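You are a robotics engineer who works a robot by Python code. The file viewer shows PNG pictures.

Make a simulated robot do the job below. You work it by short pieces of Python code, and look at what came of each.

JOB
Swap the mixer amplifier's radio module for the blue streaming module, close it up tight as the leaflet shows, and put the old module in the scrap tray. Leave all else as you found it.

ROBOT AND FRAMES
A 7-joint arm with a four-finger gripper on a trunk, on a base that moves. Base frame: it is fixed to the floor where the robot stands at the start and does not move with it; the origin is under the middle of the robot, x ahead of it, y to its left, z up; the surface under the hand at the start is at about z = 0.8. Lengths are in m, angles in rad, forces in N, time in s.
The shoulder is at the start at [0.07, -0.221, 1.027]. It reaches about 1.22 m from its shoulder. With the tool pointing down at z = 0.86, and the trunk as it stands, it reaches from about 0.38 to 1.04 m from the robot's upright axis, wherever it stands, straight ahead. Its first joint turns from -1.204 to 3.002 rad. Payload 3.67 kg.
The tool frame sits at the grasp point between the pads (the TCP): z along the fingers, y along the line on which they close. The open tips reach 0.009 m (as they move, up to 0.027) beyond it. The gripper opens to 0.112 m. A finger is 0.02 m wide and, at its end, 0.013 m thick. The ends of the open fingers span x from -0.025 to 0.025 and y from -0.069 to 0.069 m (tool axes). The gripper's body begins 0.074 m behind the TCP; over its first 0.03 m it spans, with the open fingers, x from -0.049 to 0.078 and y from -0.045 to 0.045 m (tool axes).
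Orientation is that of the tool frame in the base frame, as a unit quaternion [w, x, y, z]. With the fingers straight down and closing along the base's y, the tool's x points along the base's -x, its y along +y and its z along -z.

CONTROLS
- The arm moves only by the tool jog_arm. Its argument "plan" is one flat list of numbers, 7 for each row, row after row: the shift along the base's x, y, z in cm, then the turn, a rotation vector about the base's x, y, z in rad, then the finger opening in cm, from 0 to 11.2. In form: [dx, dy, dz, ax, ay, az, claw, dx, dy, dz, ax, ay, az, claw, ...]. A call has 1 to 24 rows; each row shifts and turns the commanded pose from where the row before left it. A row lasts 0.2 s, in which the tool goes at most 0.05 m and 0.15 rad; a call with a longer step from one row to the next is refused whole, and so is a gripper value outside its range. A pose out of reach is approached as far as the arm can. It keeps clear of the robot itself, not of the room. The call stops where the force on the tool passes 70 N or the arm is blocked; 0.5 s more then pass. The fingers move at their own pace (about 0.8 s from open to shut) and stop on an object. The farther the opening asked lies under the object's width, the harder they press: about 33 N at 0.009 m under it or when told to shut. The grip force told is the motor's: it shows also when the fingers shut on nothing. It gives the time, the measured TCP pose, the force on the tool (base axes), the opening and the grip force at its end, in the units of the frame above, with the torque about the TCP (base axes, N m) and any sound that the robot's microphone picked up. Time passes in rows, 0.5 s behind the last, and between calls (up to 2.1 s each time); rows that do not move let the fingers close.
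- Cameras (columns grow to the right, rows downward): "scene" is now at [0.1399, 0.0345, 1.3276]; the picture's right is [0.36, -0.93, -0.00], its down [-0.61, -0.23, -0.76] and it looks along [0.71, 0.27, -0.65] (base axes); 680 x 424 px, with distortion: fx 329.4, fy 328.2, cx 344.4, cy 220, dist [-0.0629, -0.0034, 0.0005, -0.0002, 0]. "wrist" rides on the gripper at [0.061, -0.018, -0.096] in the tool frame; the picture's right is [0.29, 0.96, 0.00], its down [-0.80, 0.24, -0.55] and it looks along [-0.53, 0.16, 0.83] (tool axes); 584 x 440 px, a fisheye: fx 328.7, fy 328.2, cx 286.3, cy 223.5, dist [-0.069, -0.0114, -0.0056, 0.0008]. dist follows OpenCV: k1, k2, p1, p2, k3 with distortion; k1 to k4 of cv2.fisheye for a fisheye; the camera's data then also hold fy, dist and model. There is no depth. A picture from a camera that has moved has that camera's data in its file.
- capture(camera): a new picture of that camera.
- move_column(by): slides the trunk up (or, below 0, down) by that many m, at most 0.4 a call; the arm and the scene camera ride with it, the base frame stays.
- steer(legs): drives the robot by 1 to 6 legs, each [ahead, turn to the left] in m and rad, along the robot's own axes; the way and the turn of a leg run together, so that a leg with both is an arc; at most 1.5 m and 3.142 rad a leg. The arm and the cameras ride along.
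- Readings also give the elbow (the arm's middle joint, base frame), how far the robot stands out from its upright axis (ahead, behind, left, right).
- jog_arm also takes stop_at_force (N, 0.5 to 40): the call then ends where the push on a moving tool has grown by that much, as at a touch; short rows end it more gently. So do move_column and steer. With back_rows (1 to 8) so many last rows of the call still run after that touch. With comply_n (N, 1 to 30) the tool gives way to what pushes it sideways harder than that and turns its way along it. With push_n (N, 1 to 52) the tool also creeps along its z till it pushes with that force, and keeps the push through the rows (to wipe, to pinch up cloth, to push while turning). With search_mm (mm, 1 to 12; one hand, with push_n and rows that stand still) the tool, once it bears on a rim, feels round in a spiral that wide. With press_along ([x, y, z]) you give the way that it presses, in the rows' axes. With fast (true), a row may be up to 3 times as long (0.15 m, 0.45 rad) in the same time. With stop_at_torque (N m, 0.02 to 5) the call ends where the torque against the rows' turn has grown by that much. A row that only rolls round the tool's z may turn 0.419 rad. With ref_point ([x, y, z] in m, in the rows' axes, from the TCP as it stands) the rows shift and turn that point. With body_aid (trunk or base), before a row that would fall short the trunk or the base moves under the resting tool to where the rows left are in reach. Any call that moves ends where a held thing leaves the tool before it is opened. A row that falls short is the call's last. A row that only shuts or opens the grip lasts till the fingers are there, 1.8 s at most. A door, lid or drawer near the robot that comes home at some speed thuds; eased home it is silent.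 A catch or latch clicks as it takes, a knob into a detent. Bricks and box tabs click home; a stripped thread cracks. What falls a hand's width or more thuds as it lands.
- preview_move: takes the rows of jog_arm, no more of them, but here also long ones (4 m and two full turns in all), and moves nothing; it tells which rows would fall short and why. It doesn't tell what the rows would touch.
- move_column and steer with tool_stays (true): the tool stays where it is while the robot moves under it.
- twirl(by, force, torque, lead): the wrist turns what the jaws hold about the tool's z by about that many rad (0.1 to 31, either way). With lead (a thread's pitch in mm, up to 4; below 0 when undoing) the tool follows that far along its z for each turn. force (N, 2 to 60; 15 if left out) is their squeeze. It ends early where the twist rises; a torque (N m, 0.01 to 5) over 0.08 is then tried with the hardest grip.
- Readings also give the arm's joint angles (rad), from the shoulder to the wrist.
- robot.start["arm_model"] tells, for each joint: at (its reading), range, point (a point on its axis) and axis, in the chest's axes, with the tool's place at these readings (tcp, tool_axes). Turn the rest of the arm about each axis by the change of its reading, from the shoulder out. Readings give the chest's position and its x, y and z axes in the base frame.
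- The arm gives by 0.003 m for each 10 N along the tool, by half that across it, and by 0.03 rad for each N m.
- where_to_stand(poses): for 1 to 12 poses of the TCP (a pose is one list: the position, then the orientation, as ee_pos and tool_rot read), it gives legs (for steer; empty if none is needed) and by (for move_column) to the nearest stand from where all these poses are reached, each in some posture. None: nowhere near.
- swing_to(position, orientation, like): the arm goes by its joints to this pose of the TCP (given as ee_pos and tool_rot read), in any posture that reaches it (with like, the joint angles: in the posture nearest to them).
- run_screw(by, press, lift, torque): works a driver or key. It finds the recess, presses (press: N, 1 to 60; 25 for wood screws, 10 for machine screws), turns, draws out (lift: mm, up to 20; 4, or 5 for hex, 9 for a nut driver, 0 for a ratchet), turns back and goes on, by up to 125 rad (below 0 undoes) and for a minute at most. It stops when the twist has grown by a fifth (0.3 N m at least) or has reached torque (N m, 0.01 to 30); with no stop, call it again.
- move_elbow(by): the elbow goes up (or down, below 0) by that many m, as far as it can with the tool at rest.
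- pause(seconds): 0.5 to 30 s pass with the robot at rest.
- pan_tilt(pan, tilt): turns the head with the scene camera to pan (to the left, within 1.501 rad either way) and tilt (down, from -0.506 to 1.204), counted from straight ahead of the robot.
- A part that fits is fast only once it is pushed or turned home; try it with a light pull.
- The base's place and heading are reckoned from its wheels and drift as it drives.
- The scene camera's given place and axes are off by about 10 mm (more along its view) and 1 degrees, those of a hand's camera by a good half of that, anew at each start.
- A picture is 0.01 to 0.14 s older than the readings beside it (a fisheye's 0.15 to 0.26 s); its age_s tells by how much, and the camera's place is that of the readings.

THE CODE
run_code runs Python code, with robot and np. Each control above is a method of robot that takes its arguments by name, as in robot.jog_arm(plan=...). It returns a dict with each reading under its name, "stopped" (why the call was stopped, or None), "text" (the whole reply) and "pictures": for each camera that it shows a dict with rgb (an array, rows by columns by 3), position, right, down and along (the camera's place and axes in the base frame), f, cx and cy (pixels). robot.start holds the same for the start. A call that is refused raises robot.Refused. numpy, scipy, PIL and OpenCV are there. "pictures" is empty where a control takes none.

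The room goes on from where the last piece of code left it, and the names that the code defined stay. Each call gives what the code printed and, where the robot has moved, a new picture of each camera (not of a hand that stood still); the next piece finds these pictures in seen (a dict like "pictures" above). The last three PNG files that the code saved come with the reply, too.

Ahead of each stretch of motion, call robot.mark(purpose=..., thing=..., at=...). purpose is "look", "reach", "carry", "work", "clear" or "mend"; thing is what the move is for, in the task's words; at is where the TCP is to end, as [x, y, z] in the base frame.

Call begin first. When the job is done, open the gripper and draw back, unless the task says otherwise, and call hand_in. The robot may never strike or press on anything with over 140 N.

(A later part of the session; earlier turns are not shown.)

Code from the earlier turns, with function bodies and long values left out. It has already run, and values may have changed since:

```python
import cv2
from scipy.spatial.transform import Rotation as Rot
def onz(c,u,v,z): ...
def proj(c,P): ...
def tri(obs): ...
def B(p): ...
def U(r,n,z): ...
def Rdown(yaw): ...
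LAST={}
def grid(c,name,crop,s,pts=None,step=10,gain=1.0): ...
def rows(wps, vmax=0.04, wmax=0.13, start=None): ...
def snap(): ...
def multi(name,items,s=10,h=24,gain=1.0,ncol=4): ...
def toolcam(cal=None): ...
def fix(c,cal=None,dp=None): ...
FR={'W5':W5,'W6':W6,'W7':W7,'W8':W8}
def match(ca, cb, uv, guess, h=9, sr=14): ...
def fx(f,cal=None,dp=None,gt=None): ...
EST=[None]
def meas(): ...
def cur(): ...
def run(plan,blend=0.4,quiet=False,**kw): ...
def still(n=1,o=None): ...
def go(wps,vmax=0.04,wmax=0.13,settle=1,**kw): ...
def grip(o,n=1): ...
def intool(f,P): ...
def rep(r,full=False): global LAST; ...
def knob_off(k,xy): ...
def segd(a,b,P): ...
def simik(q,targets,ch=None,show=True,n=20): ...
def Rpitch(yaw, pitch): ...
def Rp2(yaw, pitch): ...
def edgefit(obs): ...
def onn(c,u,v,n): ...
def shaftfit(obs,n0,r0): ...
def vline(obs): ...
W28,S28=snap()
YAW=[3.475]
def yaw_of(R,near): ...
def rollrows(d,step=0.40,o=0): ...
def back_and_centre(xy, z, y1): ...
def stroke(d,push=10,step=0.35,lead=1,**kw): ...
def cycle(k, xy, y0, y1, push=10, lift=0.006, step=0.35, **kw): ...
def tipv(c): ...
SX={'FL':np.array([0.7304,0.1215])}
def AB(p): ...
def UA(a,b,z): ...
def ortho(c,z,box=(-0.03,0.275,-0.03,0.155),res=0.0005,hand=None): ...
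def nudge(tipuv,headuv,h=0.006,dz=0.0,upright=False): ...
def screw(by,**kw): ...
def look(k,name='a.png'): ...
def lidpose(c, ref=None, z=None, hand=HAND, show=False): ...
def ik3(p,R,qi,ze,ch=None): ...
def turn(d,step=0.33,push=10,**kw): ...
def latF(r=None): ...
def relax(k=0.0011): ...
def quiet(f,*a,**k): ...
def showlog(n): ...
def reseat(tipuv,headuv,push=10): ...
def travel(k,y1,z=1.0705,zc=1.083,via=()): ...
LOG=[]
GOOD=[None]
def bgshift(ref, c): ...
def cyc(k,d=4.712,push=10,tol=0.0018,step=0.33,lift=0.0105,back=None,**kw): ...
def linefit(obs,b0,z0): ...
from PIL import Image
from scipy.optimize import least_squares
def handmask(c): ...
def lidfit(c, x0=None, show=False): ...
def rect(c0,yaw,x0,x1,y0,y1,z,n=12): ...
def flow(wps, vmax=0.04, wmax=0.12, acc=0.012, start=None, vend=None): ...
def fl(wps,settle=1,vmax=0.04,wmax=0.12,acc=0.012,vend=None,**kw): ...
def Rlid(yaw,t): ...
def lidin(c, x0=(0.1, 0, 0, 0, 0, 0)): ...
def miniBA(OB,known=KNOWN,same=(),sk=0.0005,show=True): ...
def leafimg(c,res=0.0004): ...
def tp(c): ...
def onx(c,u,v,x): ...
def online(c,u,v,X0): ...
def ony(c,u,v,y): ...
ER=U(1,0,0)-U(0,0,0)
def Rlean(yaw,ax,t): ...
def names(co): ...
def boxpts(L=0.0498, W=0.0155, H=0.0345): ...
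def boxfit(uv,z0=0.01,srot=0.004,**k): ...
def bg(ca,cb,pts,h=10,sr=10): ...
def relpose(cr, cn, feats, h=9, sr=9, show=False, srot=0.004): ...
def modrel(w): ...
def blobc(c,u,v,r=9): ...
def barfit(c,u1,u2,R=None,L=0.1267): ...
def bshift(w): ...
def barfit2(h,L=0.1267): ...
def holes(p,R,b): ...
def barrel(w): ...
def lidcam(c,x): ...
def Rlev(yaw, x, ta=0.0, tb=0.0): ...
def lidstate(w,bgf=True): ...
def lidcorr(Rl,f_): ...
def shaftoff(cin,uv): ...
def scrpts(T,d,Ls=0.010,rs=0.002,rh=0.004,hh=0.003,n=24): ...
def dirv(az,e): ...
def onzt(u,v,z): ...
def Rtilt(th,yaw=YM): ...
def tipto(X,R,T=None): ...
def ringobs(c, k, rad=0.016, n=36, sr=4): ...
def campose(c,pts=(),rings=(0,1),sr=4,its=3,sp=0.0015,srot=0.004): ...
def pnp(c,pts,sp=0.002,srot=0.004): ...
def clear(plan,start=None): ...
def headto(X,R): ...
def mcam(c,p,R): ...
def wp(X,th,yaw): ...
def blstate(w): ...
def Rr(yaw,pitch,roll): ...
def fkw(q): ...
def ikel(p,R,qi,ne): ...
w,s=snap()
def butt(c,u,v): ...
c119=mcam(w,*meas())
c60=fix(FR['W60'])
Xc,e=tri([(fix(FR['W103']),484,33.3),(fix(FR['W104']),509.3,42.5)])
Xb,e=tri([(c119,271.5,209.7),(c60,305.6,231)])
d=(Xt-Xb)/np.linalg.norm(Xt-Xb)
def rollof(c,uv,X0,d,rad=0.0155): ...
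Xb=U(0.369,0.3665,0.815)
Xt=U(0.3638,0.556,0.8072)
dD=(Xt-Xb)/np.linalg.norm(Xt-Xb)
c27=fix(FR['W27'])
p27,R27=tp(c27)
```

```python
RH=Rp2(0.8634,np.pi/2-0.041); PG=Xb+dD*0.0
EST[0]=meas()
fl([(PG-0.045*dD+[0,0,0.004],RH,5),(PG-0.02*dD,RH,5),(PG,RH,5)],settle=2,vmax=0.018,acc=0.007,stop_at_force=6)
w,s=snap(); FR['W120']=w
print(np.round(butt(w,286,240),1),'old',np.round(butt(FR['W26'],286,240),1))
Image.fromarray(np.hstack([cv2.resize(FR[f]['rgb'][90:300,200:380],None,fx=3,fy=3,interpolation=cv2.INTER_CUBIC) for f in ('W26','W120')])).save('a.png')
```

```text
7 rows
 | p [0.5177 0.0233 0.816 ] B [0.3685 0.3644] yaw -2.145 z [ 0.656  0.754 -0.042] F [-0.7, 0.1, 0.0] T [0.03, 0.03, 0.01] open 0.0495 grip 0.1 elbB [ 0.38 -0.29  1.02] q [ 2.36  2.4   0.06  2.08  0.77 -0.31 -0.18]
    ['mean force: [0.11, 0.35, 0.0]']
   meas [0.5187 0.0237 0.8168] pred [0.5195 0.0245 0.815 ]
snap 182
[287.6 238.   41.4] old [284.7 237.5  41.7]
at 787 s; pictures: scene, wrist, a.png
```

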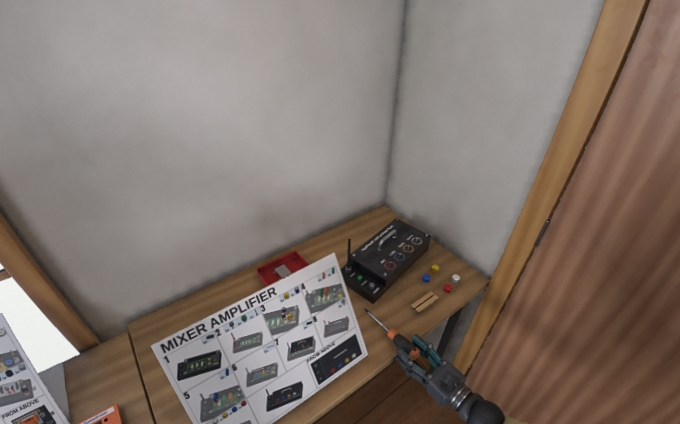

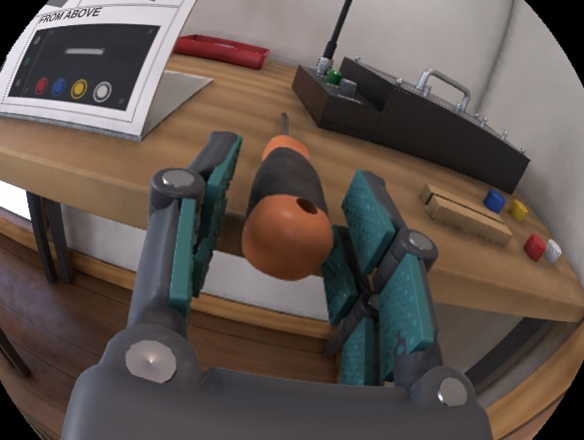

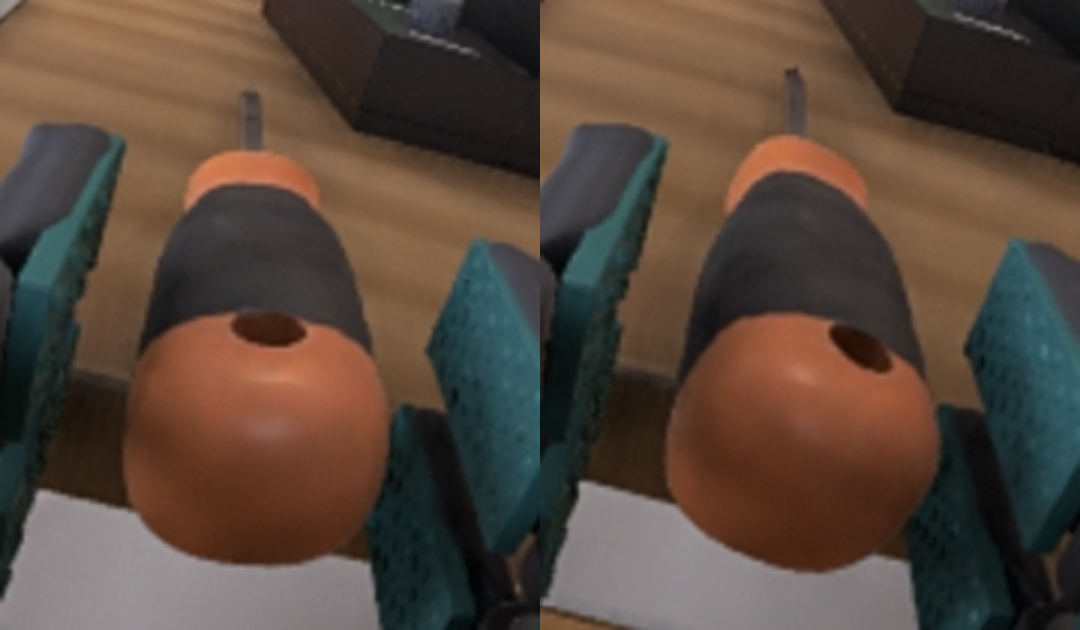

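```python
p,R=cur(); R2=RH@Rot.from_rotvec([0,0,0.47]).as_matrix()
plan=rows([(p+0.0008*ER+[0,0,-0.0004],R2,4.6)],wmax=0.16)
run(plan+still(1,0.0),blend=0.3)
w,s=snap(); FR['W121']=w
print(tipv(w))
Image.fromarray(np.hstack([cv2.resize(FR[f]['rgb'][90:300,200:380],None,fx=3,fy=3,interpolation=cv2.INTER_CUBIC) for f in ('W27','W121')])).save('a.png')
```

```text
| p [0.52   0.0239 0.816 ] B [0.3698 0.3664] yaw 2.513 z [ 0.648  0.76  -0.04 ] F [-1.7, 0.8, 1.6] T [-0.01, -0.02, 0.06] open 0.0316 grip 33.0 elbB [ 0.43 -0.28  1.04] q [ 2.35  2.29 -0.    2.07  0.98 -0.4   0.13]
   meas [0.5195 0.0236 0.8163] pred [0.5198 0.0237 0.8153]
snap 183
(array([-0.75,  0.75]), array([-6.,  1.]), 0.99, 0.97)
at 789 s; pictures: scene, wrist, a.png
```

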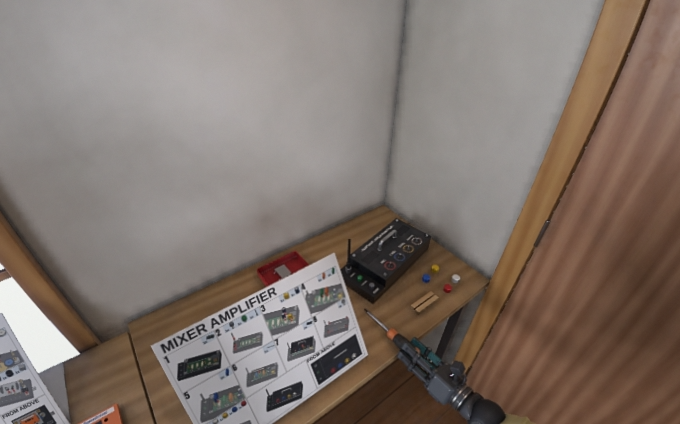

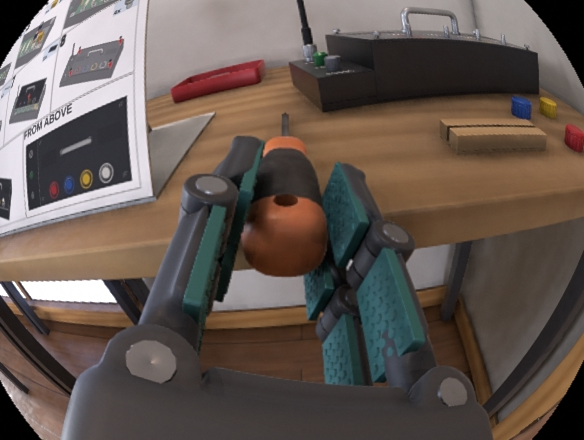

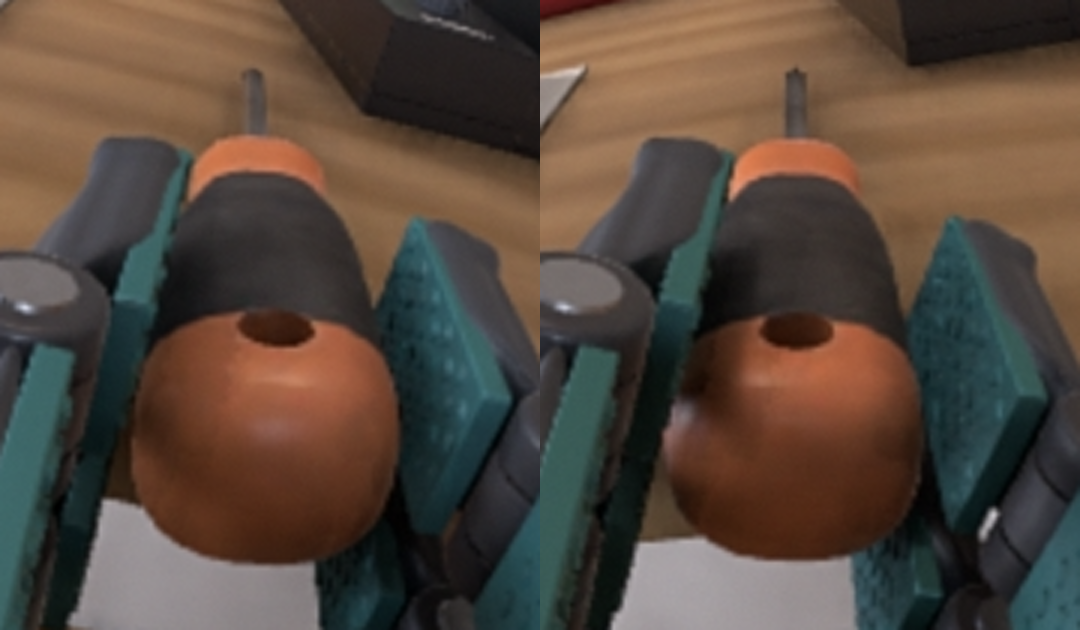

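```python
print([ (f,FR[f]['open']) for f in ('W27','W28','W41','W50','W58','W121')])
for f in ('W27','W28','W50','W121'):
    b_=butt(FR[f],286,240); print(f,np.round(b_,1),(onzt(b_[0],b_[1],0.0)*1000).round(1))
for nm,uv,z in (('tip',(285.3,112.3),0.188),('collar',(284.2,150),0.083)): print(nm,(onzt(*uv,z)*1000).round(1))
grid(w,'a.png',(225,100,345,290),6,step=10,gain=1.3,pts=proj(toolcam(),[[0,0,z] for z in np.arange(0,0.19,0.02)]+[[0,0,0.188]]))
grid(FR['W28'],'b.png',(225,100,345,290),6,step=10,gain=1.3,pts=proj(toolcam(),[[0,0,z] for z in np.arange(0,0.19,0.02)]+[[0,0,0.188]]))
```

```text
[('W27', 0.0323), ('W28', 0.0323), ('W41', 0.0316), ('W50', 0.0316), ('W58', 0.0492), ('W121', 0.0316)]
W27 [287.9 235.6  42.4] [0.3 1.4 0. ]
W28 [286.5 236.1  40.8] [-0.  1.  0.]
W50 [291.5 219.5 285.4] [7.6 0.6 0. ]
W121 [285.  235.8  40.2] [-0.   0.4  0. ]
tip [ -0.9   0.6 188. ]
collar [ 2.  -0.8 83. ]
at 789 s; pictures: a.png, b.png
```

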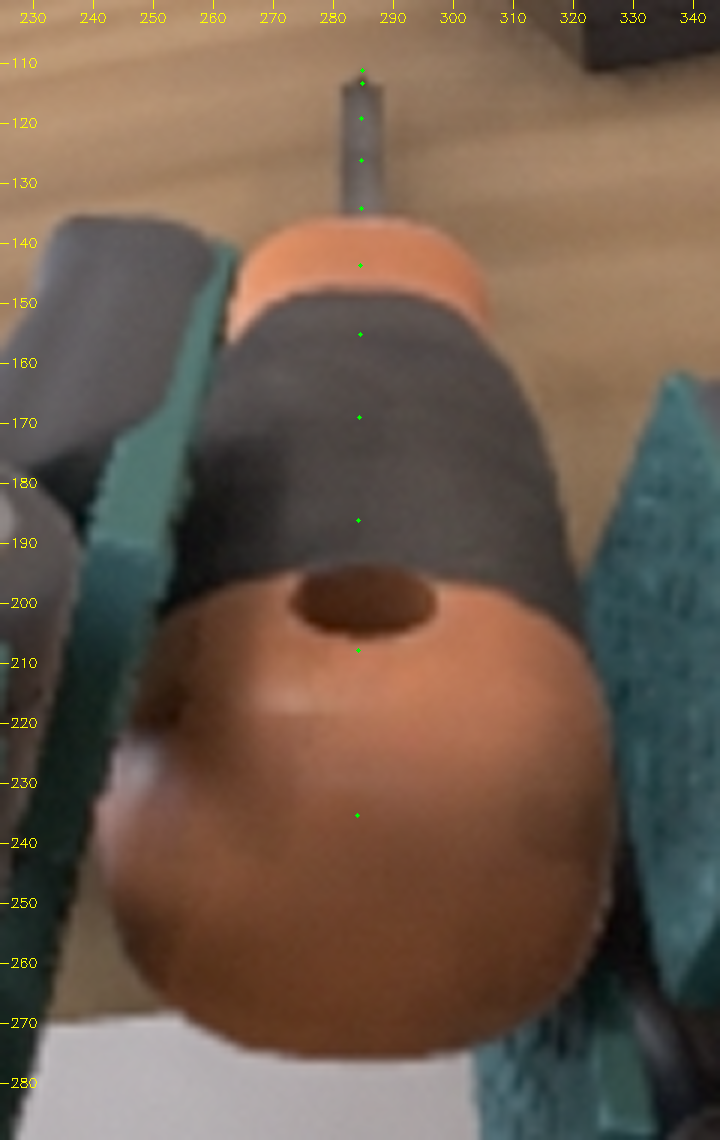

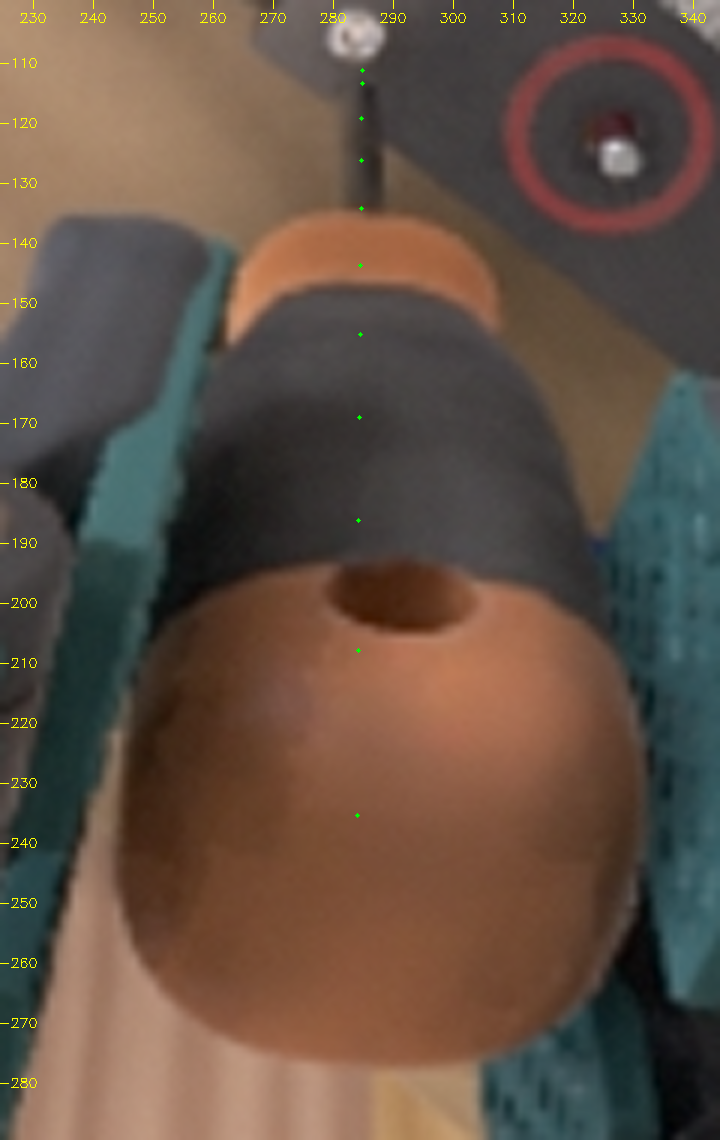

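```python
W121=w; TIP=np.array([-0.0003,0.0003,0.188])
p,R=cur()
def Rq2(yaw,pitch,roll): return Rr(yaw,pitch,np.pi+roll)
PF=np.array([*SX['FL'],1.088])
path=[(p+[0,0,0.03],R,0),(U(0.42,0.40,0.94),Rq2(0.88,1.45,0.2),0),(U(0.46,0.47,1.04),Rq2(0.9,1.0,-0.3),0),(U(0.462,0.545,1.10),Rq2(0.92,0.35,-0.9),0),(PF,Rq2(0.92,0,-1.3),0)]
print('final yaw',yaw_of(path[-1][1],0))
simik(LAST['joint angles'],path)
plan=flow(path,0.045,0.148,0.016); print(len(plan),robot.preview_move(plan=[float(x) for r_ in plan[:24] for x in r_])['text'][:300])
pp,RR=cur(); o=[]
for row in plan:
    pp=pp+np.array(row[:3])/100; RR=Rot.from_rotvec(row[3:6]).as_matrix()@RR; o.append(AB(pp+RR@TIP).round(3).tolist())
print(o)
```

```text
final yaw -0.9215926535897929
[ 2.31  2.31  0.07  2.13  1.02 -0.35  0.11] elb [ 0.42 -0.29  1.05] maxr 0.43 fore 0.314 hand 0.104 lim 0.26 j6 0.35
[ 2.31  2.32  0.34  2.23  1.03 -0.02 -0.02] elb [ 0.43 -0.29  1.06] maxr 0.43 fore 0.318 hand 0.113 lim 0.25 j6 0.02
[ 2.39  1.98  0.57  2.29  0.97  0.63 -0.02] elb [ 0.55 -0.19  1.16] maxr 0.55 fore 0.346 hand 0.163 lim 0.22 j6 0.03
[ 2.36  1.36  0.67  2.06  1.53  1.06 -0.55] elb [0.62 0.02 1.39] maxr 0.62 fore 0.335 hand 0.186 lim 0.23 j6 0.64
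[ 2.24  1.08  0.69  1.84  1.8   1.24 -1.03] elb [0.59 0.14 1.46] maxr 0.62 fore 0.308 hand 0.183 lim 0.47 j6 1.07
20 every row is in reach
[[-0.099, -0.009, 0.823], [-0.097, -0.008, 0.851], [-0.078, 0.0, 0.882], [-0.053, 0.011, 0.909], [-0.039, 0.021, 0.924], [-0.029, 0.03, 0.931], [-0.019, 0.039, 0.936], [-0.01, 0.045, 0.938], [-0.001, 0.049, 0.938], [-0.002, 0.05, 0.936], [-0.004, 0.049, 0.935], [-0.005, 0.047, 0.934], [-0.005, 0.044, 0.933], [-0.003, 0.039, 0.93], [0.001, 0.032, 0.925], [0.0, 0.025, 0.919], [-0.001, 0.018, 0.914], [-0.001, 0.009, 0.908], [-0.0, 0.003, 0.903], [0.001, -0.0, 0.9]]
at 789 s; pictures: scene, wrist
```

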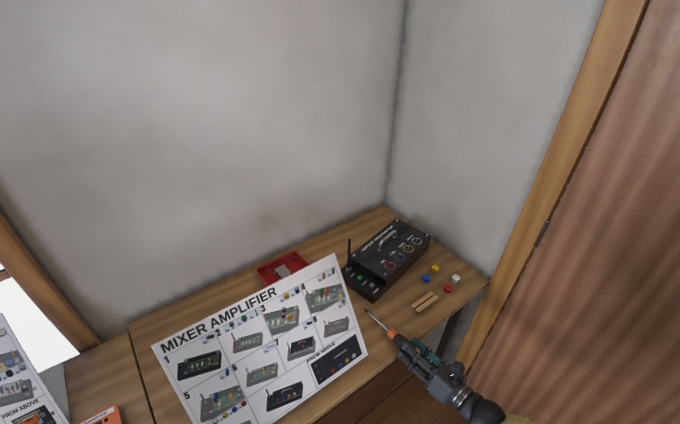

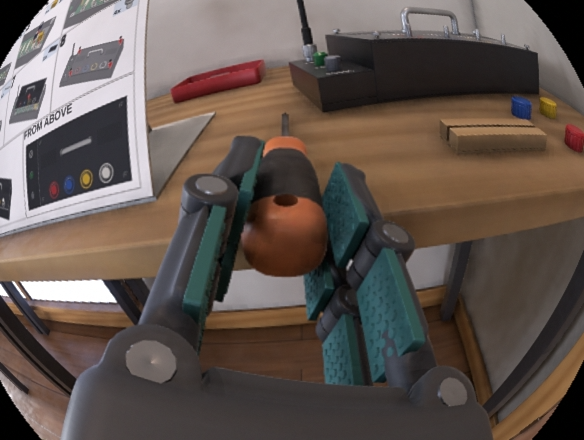

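```python
robot.mark(purpose='carry',thing='screwdriver',at=[float(x) for x in PF])
r=run(plan+still(2))
YAW[0]=yaw_of(cur()[1],-0.9)
c=look('FL'); FR['W122']=c; w=c
print(match(W121,c,(284,150),(284,150),h=8,sr=8))
grid(w,'w.png',(0,0,584,440),2,step=50,gain=1.2)
```

```text
| p [0.7309 0.1214 1.0881] B [0.4609 0.5801] yaw -0.916 z [ 0.001  0.002 -1.   ] F [0.4, 0.3, 0.5] T [0.0, 0.04, 0.02] open 0.0316 grip 32.6 elbB [0.59 0.14 1.46] q [ 2.23  1.08  0.71  1.84  1.79  1.25 -1.03]
    ['mean force: [0.08, -0.44, -0.66]']
   meas [0.731  0.1225 1.0878] pred [0.7304 0.1215 1.088 ]
snap 184
(array([-1.25,  1.  ]), array([-5.5,  1. ]), 0.99, 0.96)
((284.0, 150.0), 0.9970028400421143)
at 794 s; pictures: scene, wrist, a.png, w.png
```

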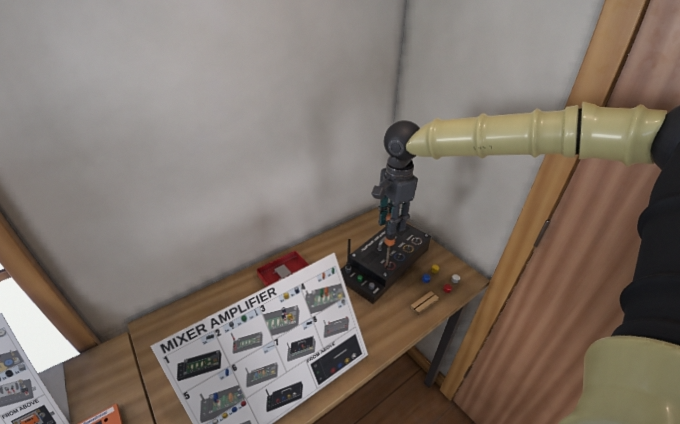

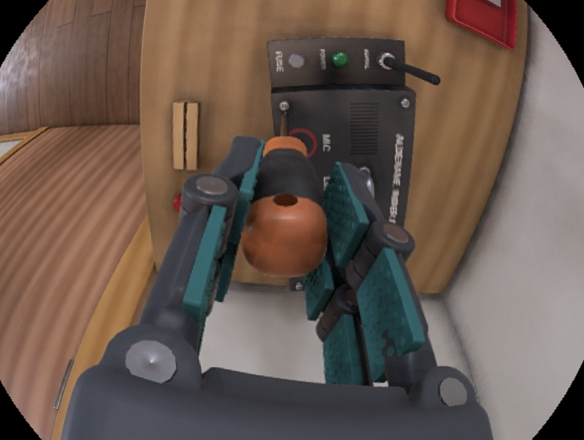

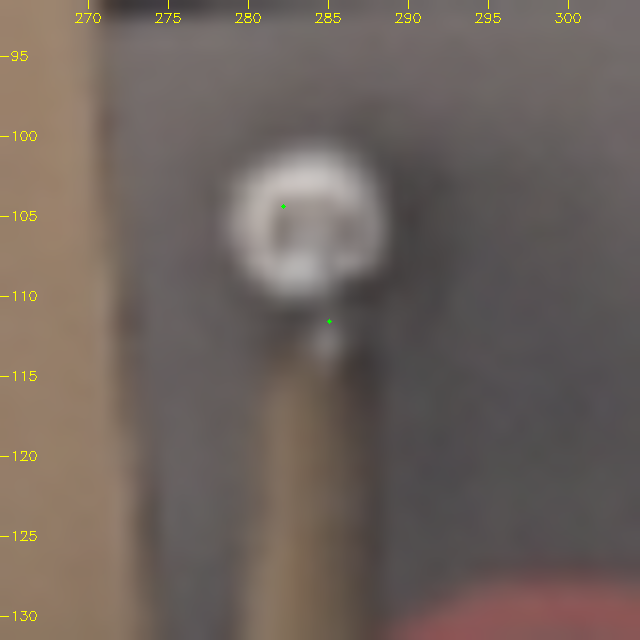

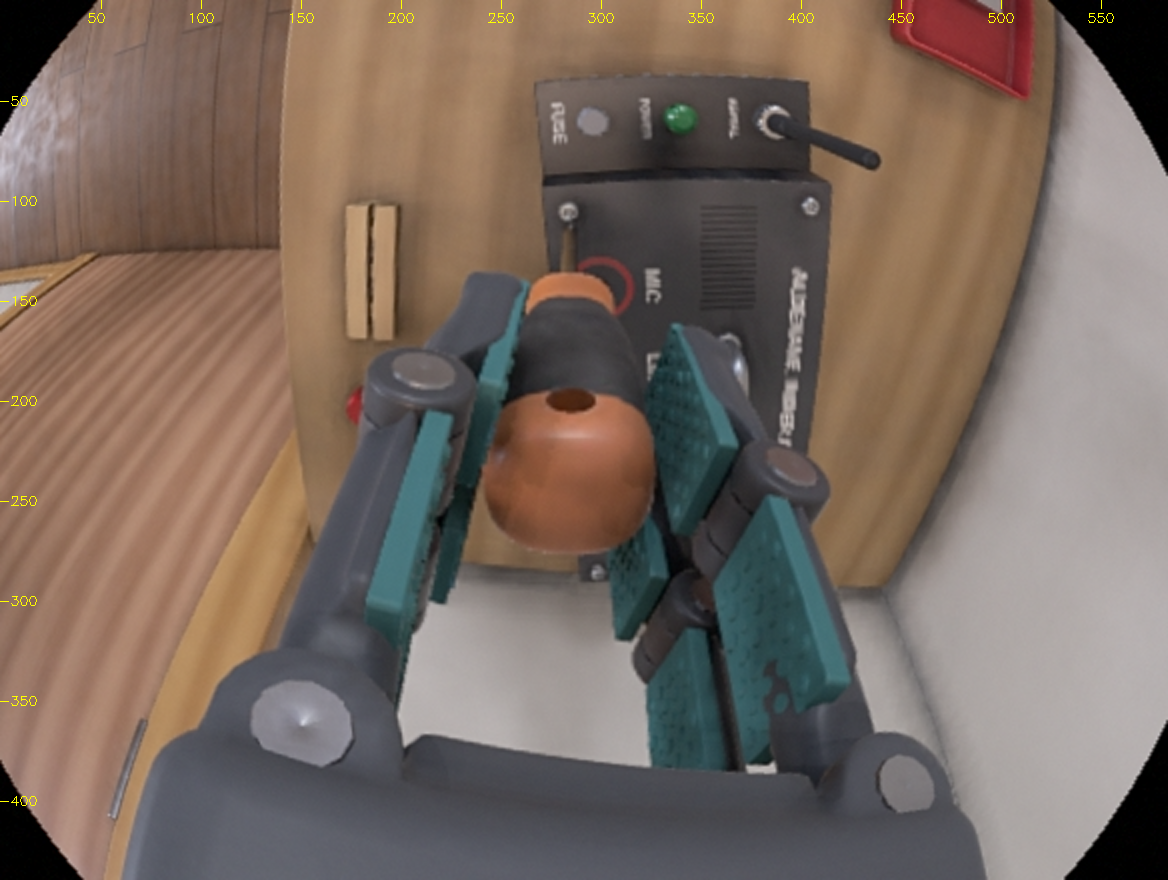

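```python
W28_old=W28; W28=w
def tipv(c):
    uv,mx=match(W28,c,(284,150),(284,150),h=8,sr=8); uv2,mx2=match(W28,c,(285,200),(285,200),h=14,sr=8)
    return np.round(np.array(uv)-[284,150],2),np.round(np.array(uv2)-[285,200],2),round(mx,2),round(mx2,2)
pm,Rm=meas(); cm=mcam(w,pm,Rm)
hFL=onz(cm,283.7,105.4,0.8725); hBL=onz(cm,405.2,103,0.8725); print(hFL,SX['FL'],hBL,SX['BL'])
robot.mark(purpose='reach',thing='front left screw',at=[float(x) for x in (*hFL[:2],1.064)])
rep(robot.move_elbow(by=-0.14)); EST[0]=None
R=Rdown(YAW[0])
go([(np.array([*hFL[:2],0.8775])-R@TIP,R,0)],vmax=0.008,settle=2)
c=look('FL')
```

```text
[0.7313 0.1214 0.8725] [0.7304 0.1215] [0.796  0.2273 0.8725] [0.7956 0.2283]
 | p [0.7311 0.1215 1.0884] B [0.461  0.5803] yaw -0.920 z [ 0.001  0.002 -1.   ] F [0.9, 0.7, -1.3] T [-0.01, 0.0, 0.02] open 0.0316 grip 32.5 elbB [0.61 0.12 1.31] q [ 1.57  1.21  1.56  1.84  1.57  1.56 -0.99]
 | p [0.7307 0.1211 1.0655] B [0.461  0.5797] yaw -0.920 z [ 0.001  0.002 -1.   ] F [-0.1, 0.8, -0.6] T [-0.01, -0.02, 0.02] open 0.0316 grip 33.2 elbB [0.61 0.12 1.31] q [ 1.56  1.22  1.54  1.84  1.55  1.53 -0.99]
    ['mean force: [0.1, 0.24, -0.69]']
   meas [0.7301 0.1211 1.0656] pred [0.7309 0.1215 1.0655]
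snap 185
(array([0.25, 0.  ]), array([0., 0.]), 1.0, 1.0)
at 797 s; pictures: scene, wrist, a.png
```

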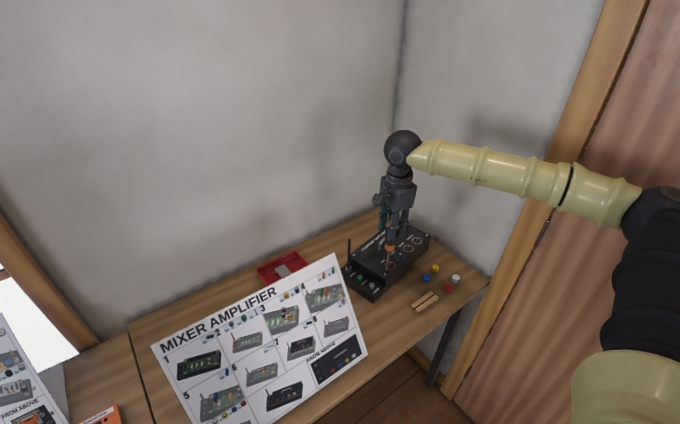

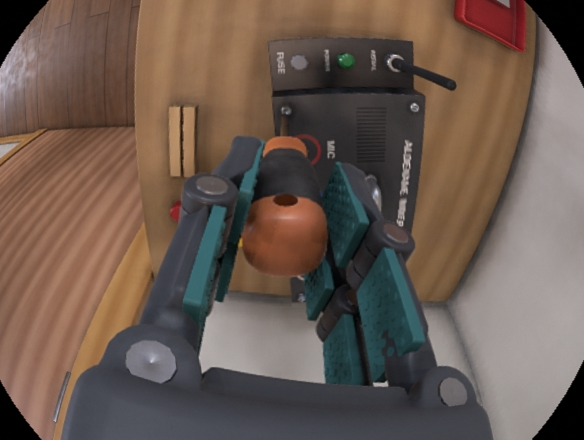

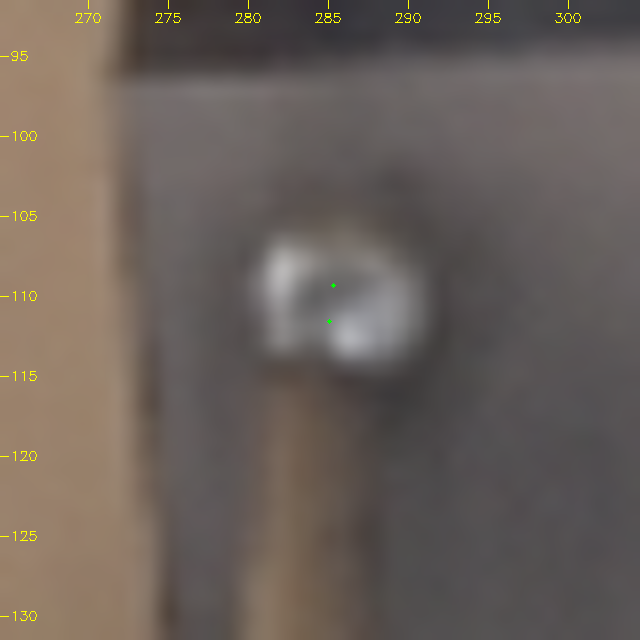

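```python
def nudge2(tipuv,headuv,h=0.005):
    a=onzt(*tipuv,TIP[2]); b=onzt(*headuv,TIP[2]+h); p,R=cur(); dl=R@np.array([*(b-a)[:2],0]); print('nudge',(dl*1000).round(1)); return [[dl[0]*100,dl[1]*100,0,0,0,0,0]]
robot.mark(purpose='work',thing='front left screw',at=[float(x) for x in (*hFL[:2],1.055)])
quiet(run,nudge2((284.7,111.6),(285.7,110.5)),blend=0)
r=run(still(4,0),push_n=8)
c=look('FL'); print(latF())
```

```text
nudge [0.7 0.6 0. ]
 | p [0.7317 0.1212 1.0647] B [0.4616 0.5805] yaw -0.920 z [ 0.002 -0.001 -1.   ] F [0.2, -0.3, 8.3] T [-0.11, 0.0, 0.03] open 0.0316 grip 32.8 elbB [0.61 0.12 1.31] q [ 1.56  1.21  1.54  1.84  1.55  1.53 -1.  ]
    ['mean force: [-0.39, -0.12, 5.46]']
   meas [0.7316 0.1215 1.0653] pred [0.7313 0.1219 1.0655]
snap 186
(array([0., 0.]), array([0., 0.]), 1.0, 1.0)
[-0.     -0.5914  0.    ]
at 799 s; pictures: scene, wrist, a.png
```

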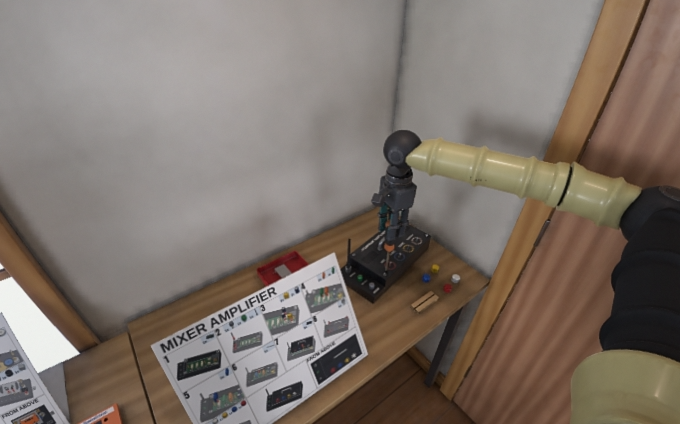

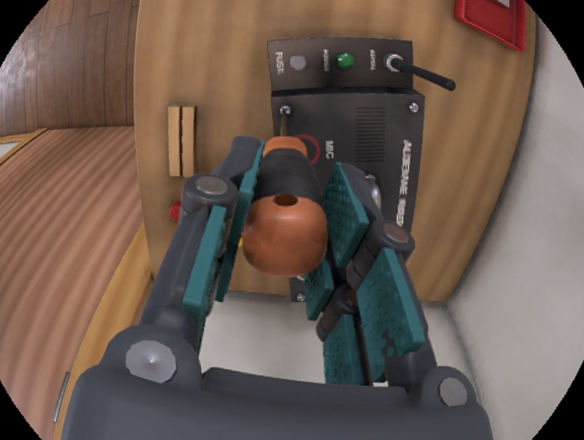

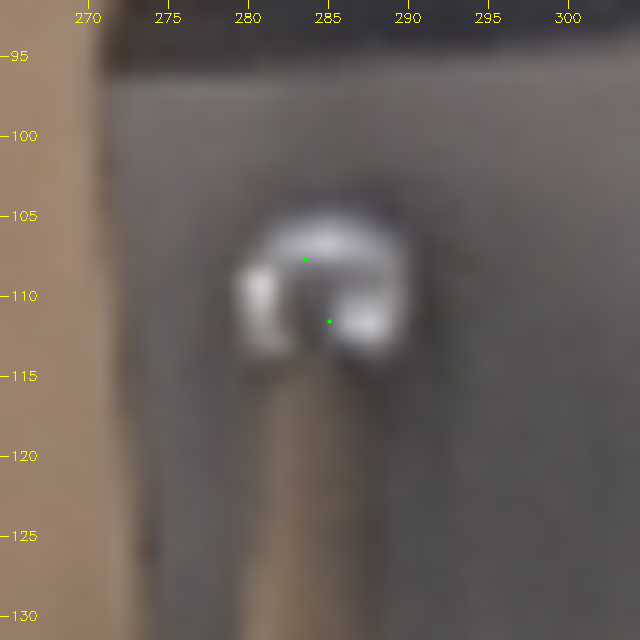

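```python
robot.mark(purpose="work",thing="front left lid screw",at=[0.7317,0.1212,1.0605])
c1,_=quiet(snap)
r=run(rollrows(-3.75,0.33),push_n=9,stop_at_torque=0.2)
p,R=cur(); YAW[0]=yaw_of(R,-4.67 if not r['stopped'] else -2.8)
c2,_=quiet(snap); LOG.append(('FL',p.copy(),YAW[0]+0.92,c1,c2))
print(YAW,p,latF(),tipv(c2))
showlog(1)
```

```text
| p [0.7311 0.1219 1.0642] B [0.4607 0.5806] yaw 1.617 z [ 0.002 -0.004 -1.   ] F [0.3, -0.7, 8.8] T [-0.13, -0.05, 0.01] open 0.0316 grip 32.3 elbB [0.61 0.13 1.33] q [1.68 1.21 1.38 1.84 1.58 1.48 2.75]
   meas [0.7306 0.1215 1.0646] pred [0.7316 0.1215 1.0653]
[np.float64(-4.6654380719434485)] [0.7306 0.1215 1.0646] [ 0.2688 -0.6989  0.    ] (array([-0.5,  0. ]), array([0.5, 0. ]), 0.98, 0.96)
at 802 s; pictures: scene, wrist, a.png
```

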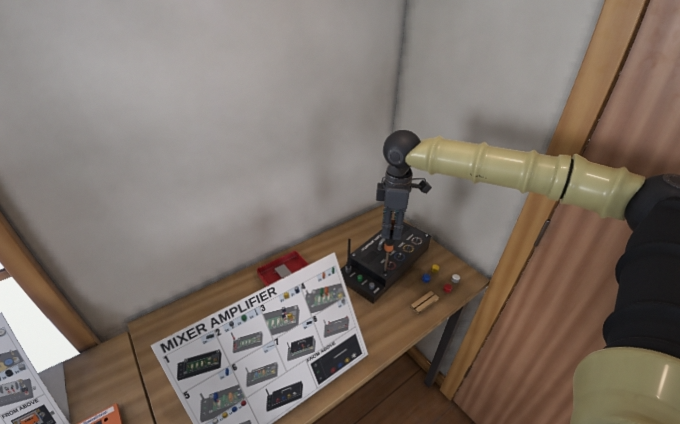

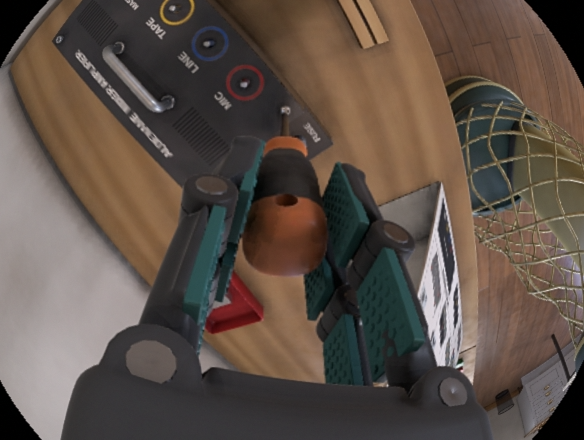

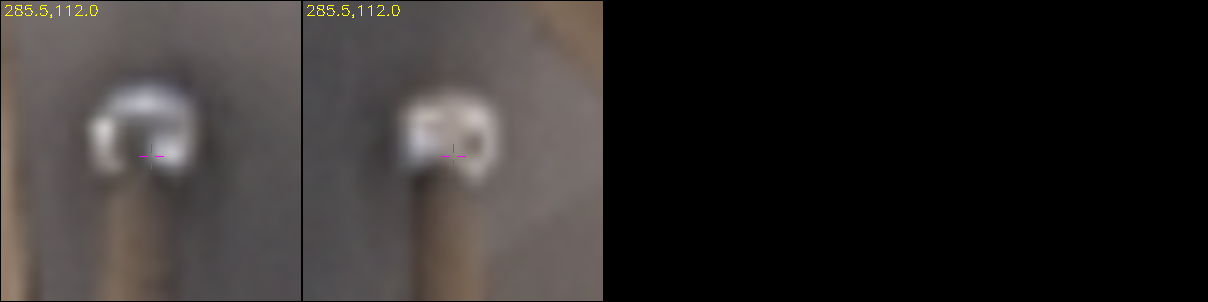

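```python
GOOD[0]=None
for i in range(2):
    ok=cyc('FL',d=-4.712,push=9,stop_at_torque=0.2)
    if not ok: break
showlog(3)
```

```text
seat 1.0636 end 1.0624 xy [0.7309 0.1222] turn -4.71 Fseat [-1.3  0.2] Fend [ 1.5 -0.6] Fz 10.3 Tz 0.01 open 0.0316 [0. 1.] elb z 1.36 None [] 
seat 1.0616 end 1.0608 xy [0.7309 0.1211] turn -4.72 Fseat [ 0.7 -0.6] Fend [ 1.1 -0.2] Fz 6.5 Tz -0.01 open 0.0316 [-0.25  1.25] elb z 1.39 None []
at 819 s; pictures: scene, wrist, a.png
```

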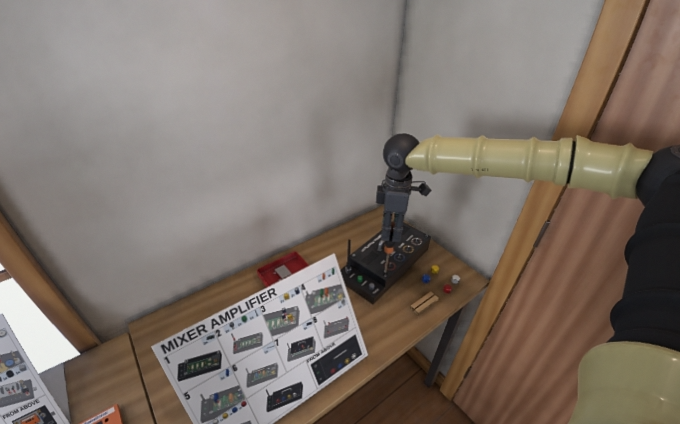

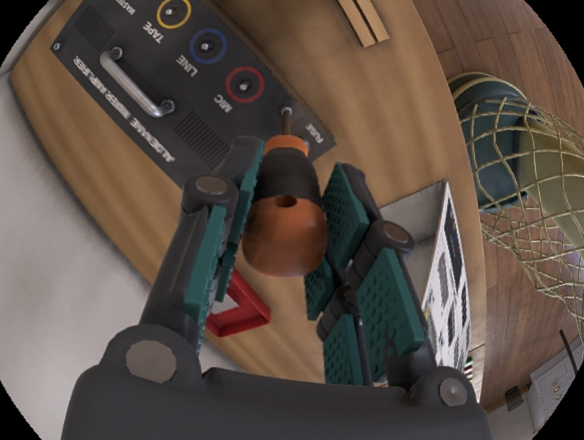

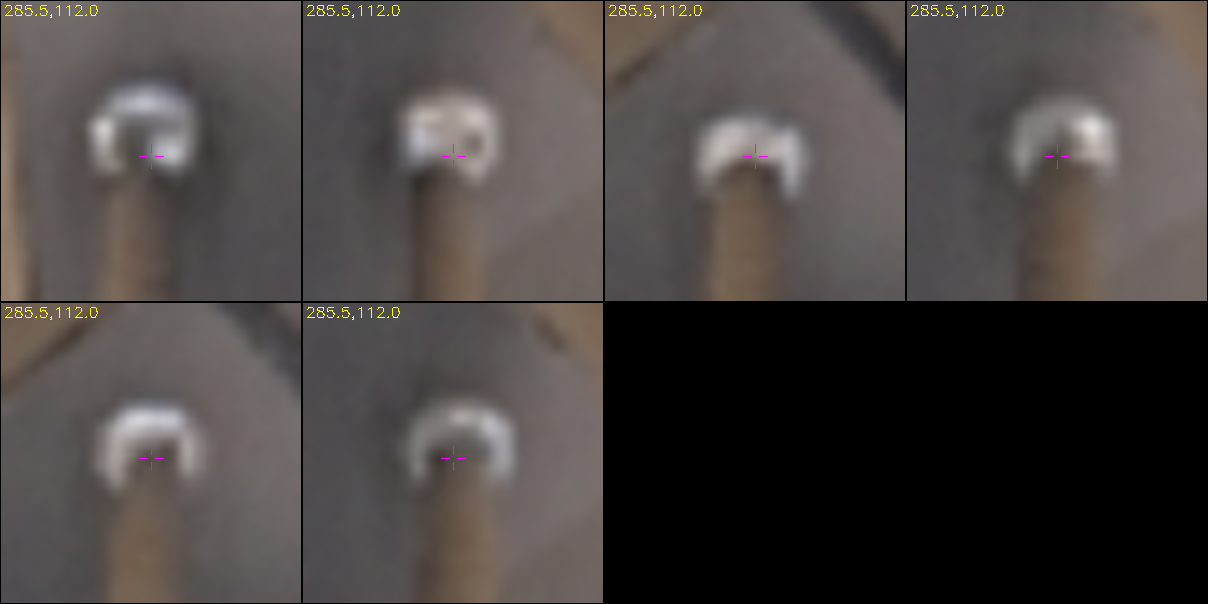

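```python
ok=cyc('FL',d=-4.32,back=-4.712,push=9,stop_at_torque=0.2)
print(LAST['text'])
showlog(2)
```

```text
seat 1.0616 end 1.0605 xy [0.7321 0.1199] turn -4.31 Fseat [ 0.5 -0.9] Fend [ 0.8 -0.1] Fz 9.7 Tz 0.0 open 0.0316 [-0.5   1.25] elb z 1.41 None [] 
clock: 827.0
ee_pos: [0.7317, 0.1199, 1.0604]
tool_rot: [-0.004, 0.844, -0.536, 0.0]
wrist_force: [1.6, 0.3, 9.7]
torque: [-0.02, -0.15, 0.0]
opening: 0.0316
grasp_force: 32.8
joint angles: [2.065, 1.14, 0.878, 1.841, 1.703, 1.286, 2.347]
elbow: [0.5367, -0.303, 1.4081]
joints allow a turn about the tool's z of: [0.698, -5.236]
trunk travel left (down, up): [-0.764, 0.076]
robot x, y, heading: [-0.0951, 0.0893, 0.606]
stands out: [0.756, 0.28, 0.3, 0.776]
chest position: [-0.0953, 0.0912, 1.3138]
chest axes: [[0.8233, 0.5676, 0.0003], [-0.5676, 0.8233, 0.0005], [0.0, -0.0006, 1.0]]
head pan, tilt: [-0.421, 0.679]
at 827 s; pictures: scene, wrist, a.png
```

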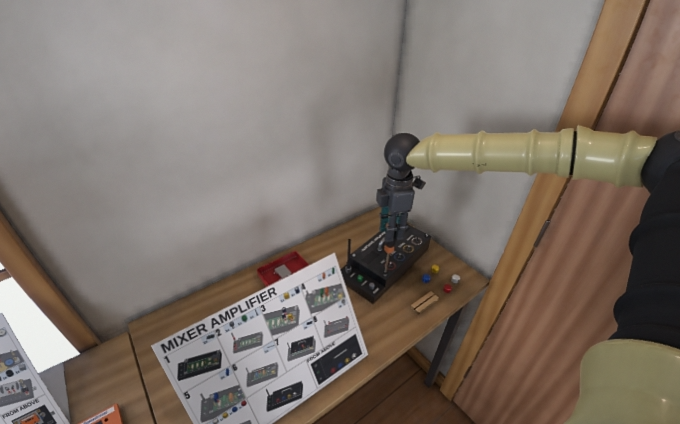

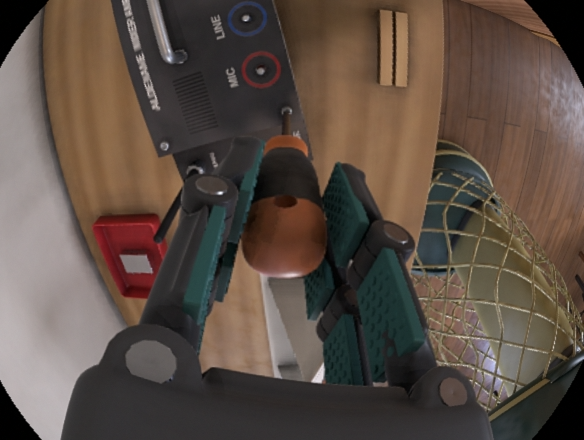

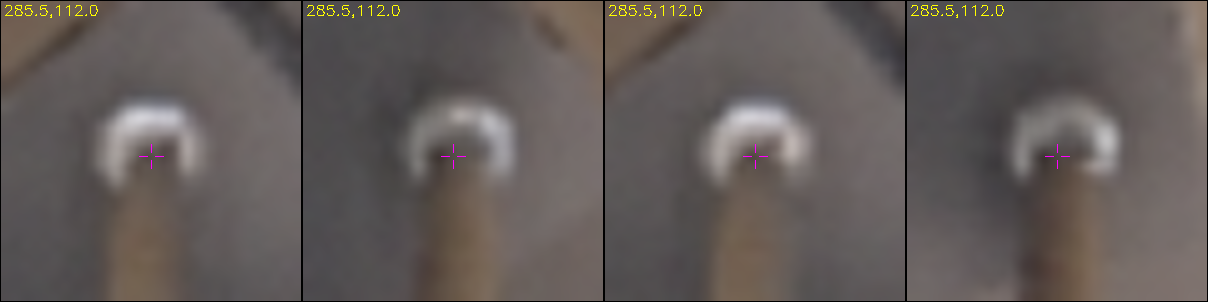

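```python
GOOD[0]=None
ok=cyc('FL',d=-4.712,push=10,step=0.25,stop_at_torque=0.25)
print(LAST['text'])
showlog(2)
```

```text
seat 1.0598 end 1.0599 xy [0.7308 0.1205] turn -4.71 Fseat [0.6 0. ] Fend [ 1.2 -0.1] Fz 10.8 Tz -0.01 open 0.0316 [-0.25  1.25] elb z 1.43 None [] 
clock: 835.4
ee_pos: [0.73, 0.1206, 1.0595]
tool_rot: [-0.003, 0.843, -0.538, 0.002]
wrist_force: [1.4, 0.2, 10.8]
torque: [-0.01, -0.22, -0.01]
opening: 0.0316
grasp_force: 32.8
joint angles: [2.149, 1.103, 0.757, 1.841, 1.742, 1.23, 2.344]
elbow: [0.535, -0.2908, 1.4317]
joints allow a turn about the tool's z of: [0.698, -5.236]
trunk travel left (down, up): [-0.762, 0.078]
robot x, y, heading: [-0.0951, 0.0893, 0.606]
stands out: [0.757, 0.28, 0.3, 0.77]
chest position: [-0.0944, 0.092, 1.3149]
chest axes: [[0.8233, 0.5676, 0.0002], [-0.5676, 0.8233, 0.0004], [0.0001, -0.0004, 1.0]]
head pan, tilt: [-0.421, 0.679]
at 835 s; pictures: scene, wrist, a.png
```

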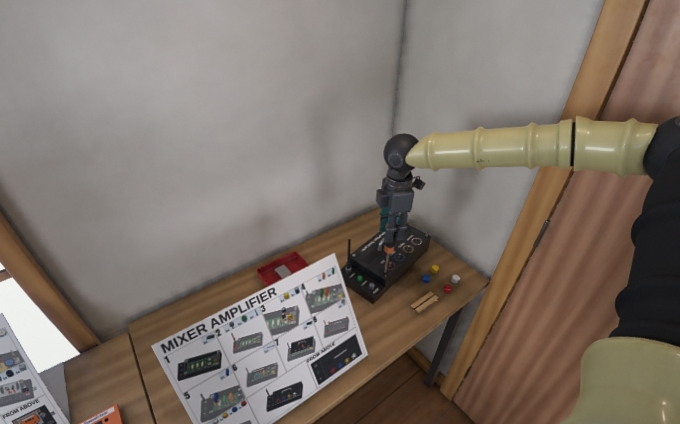

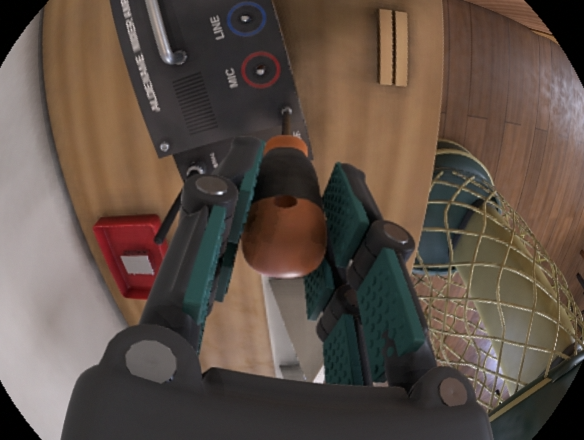

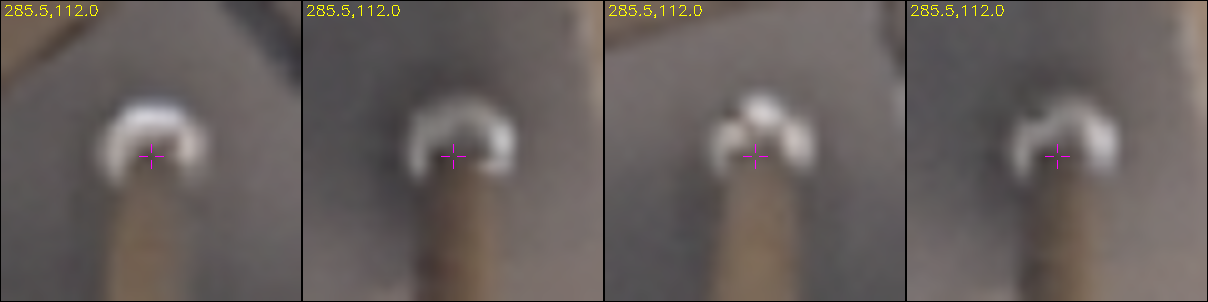

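```python
ok=cyc('FL',d=-4.712,push=10,step=0.25,stop_at_torque=0.25)
print(LAST['text'])
showlog(2)
```

```text
seat 1.0600 end 1.0597 xy [0.7318 0.121 ] turn -4.70 Fseat [ 0.4 -1. ] Fend [0.3 0.5] Fz 9.2 Tz 0.19 open 0.0316 [-0.5   1.25] elb z 1.46 None [] 
clock: 843.8
ee_pos: [0.7327, 0.1206, 1.0584]
tool_rot: [-0.002, 0.846, -0.533, -0.001]
wrist_force: [0.3, 0.6, 9.2]
torque: [0.1, -0.05, 0.19]
opening: 0.0316
grasp_force: 32.5
joint angles: [2.238, 1.054, 0.628, 1.838, 1.799, 1.166, 2.316]
elbow: [0.5313, -0.281, 1.4579]
joints allow a turn about the tool's z of: [0.698, -5.236]
trunk travel left (down, up): [-0.763, 0.077]
robot x, y, heading: [-0.0951, 0.0893, 0.606]
stands out: [0.76, 0.28, 0.3, 0.76]
chest position: [-0.0955, 0.0921, 1.3129]
chest axes: [[0.8233, 0.5676, 0.0001], [-0.5676, 0.8233, 0.0003], [0.0001, -0.0003, 1.0]]
head pan, tilt: [-0.421, 0.679]
at 844 s; pictures: scene, wrist, a.png
```

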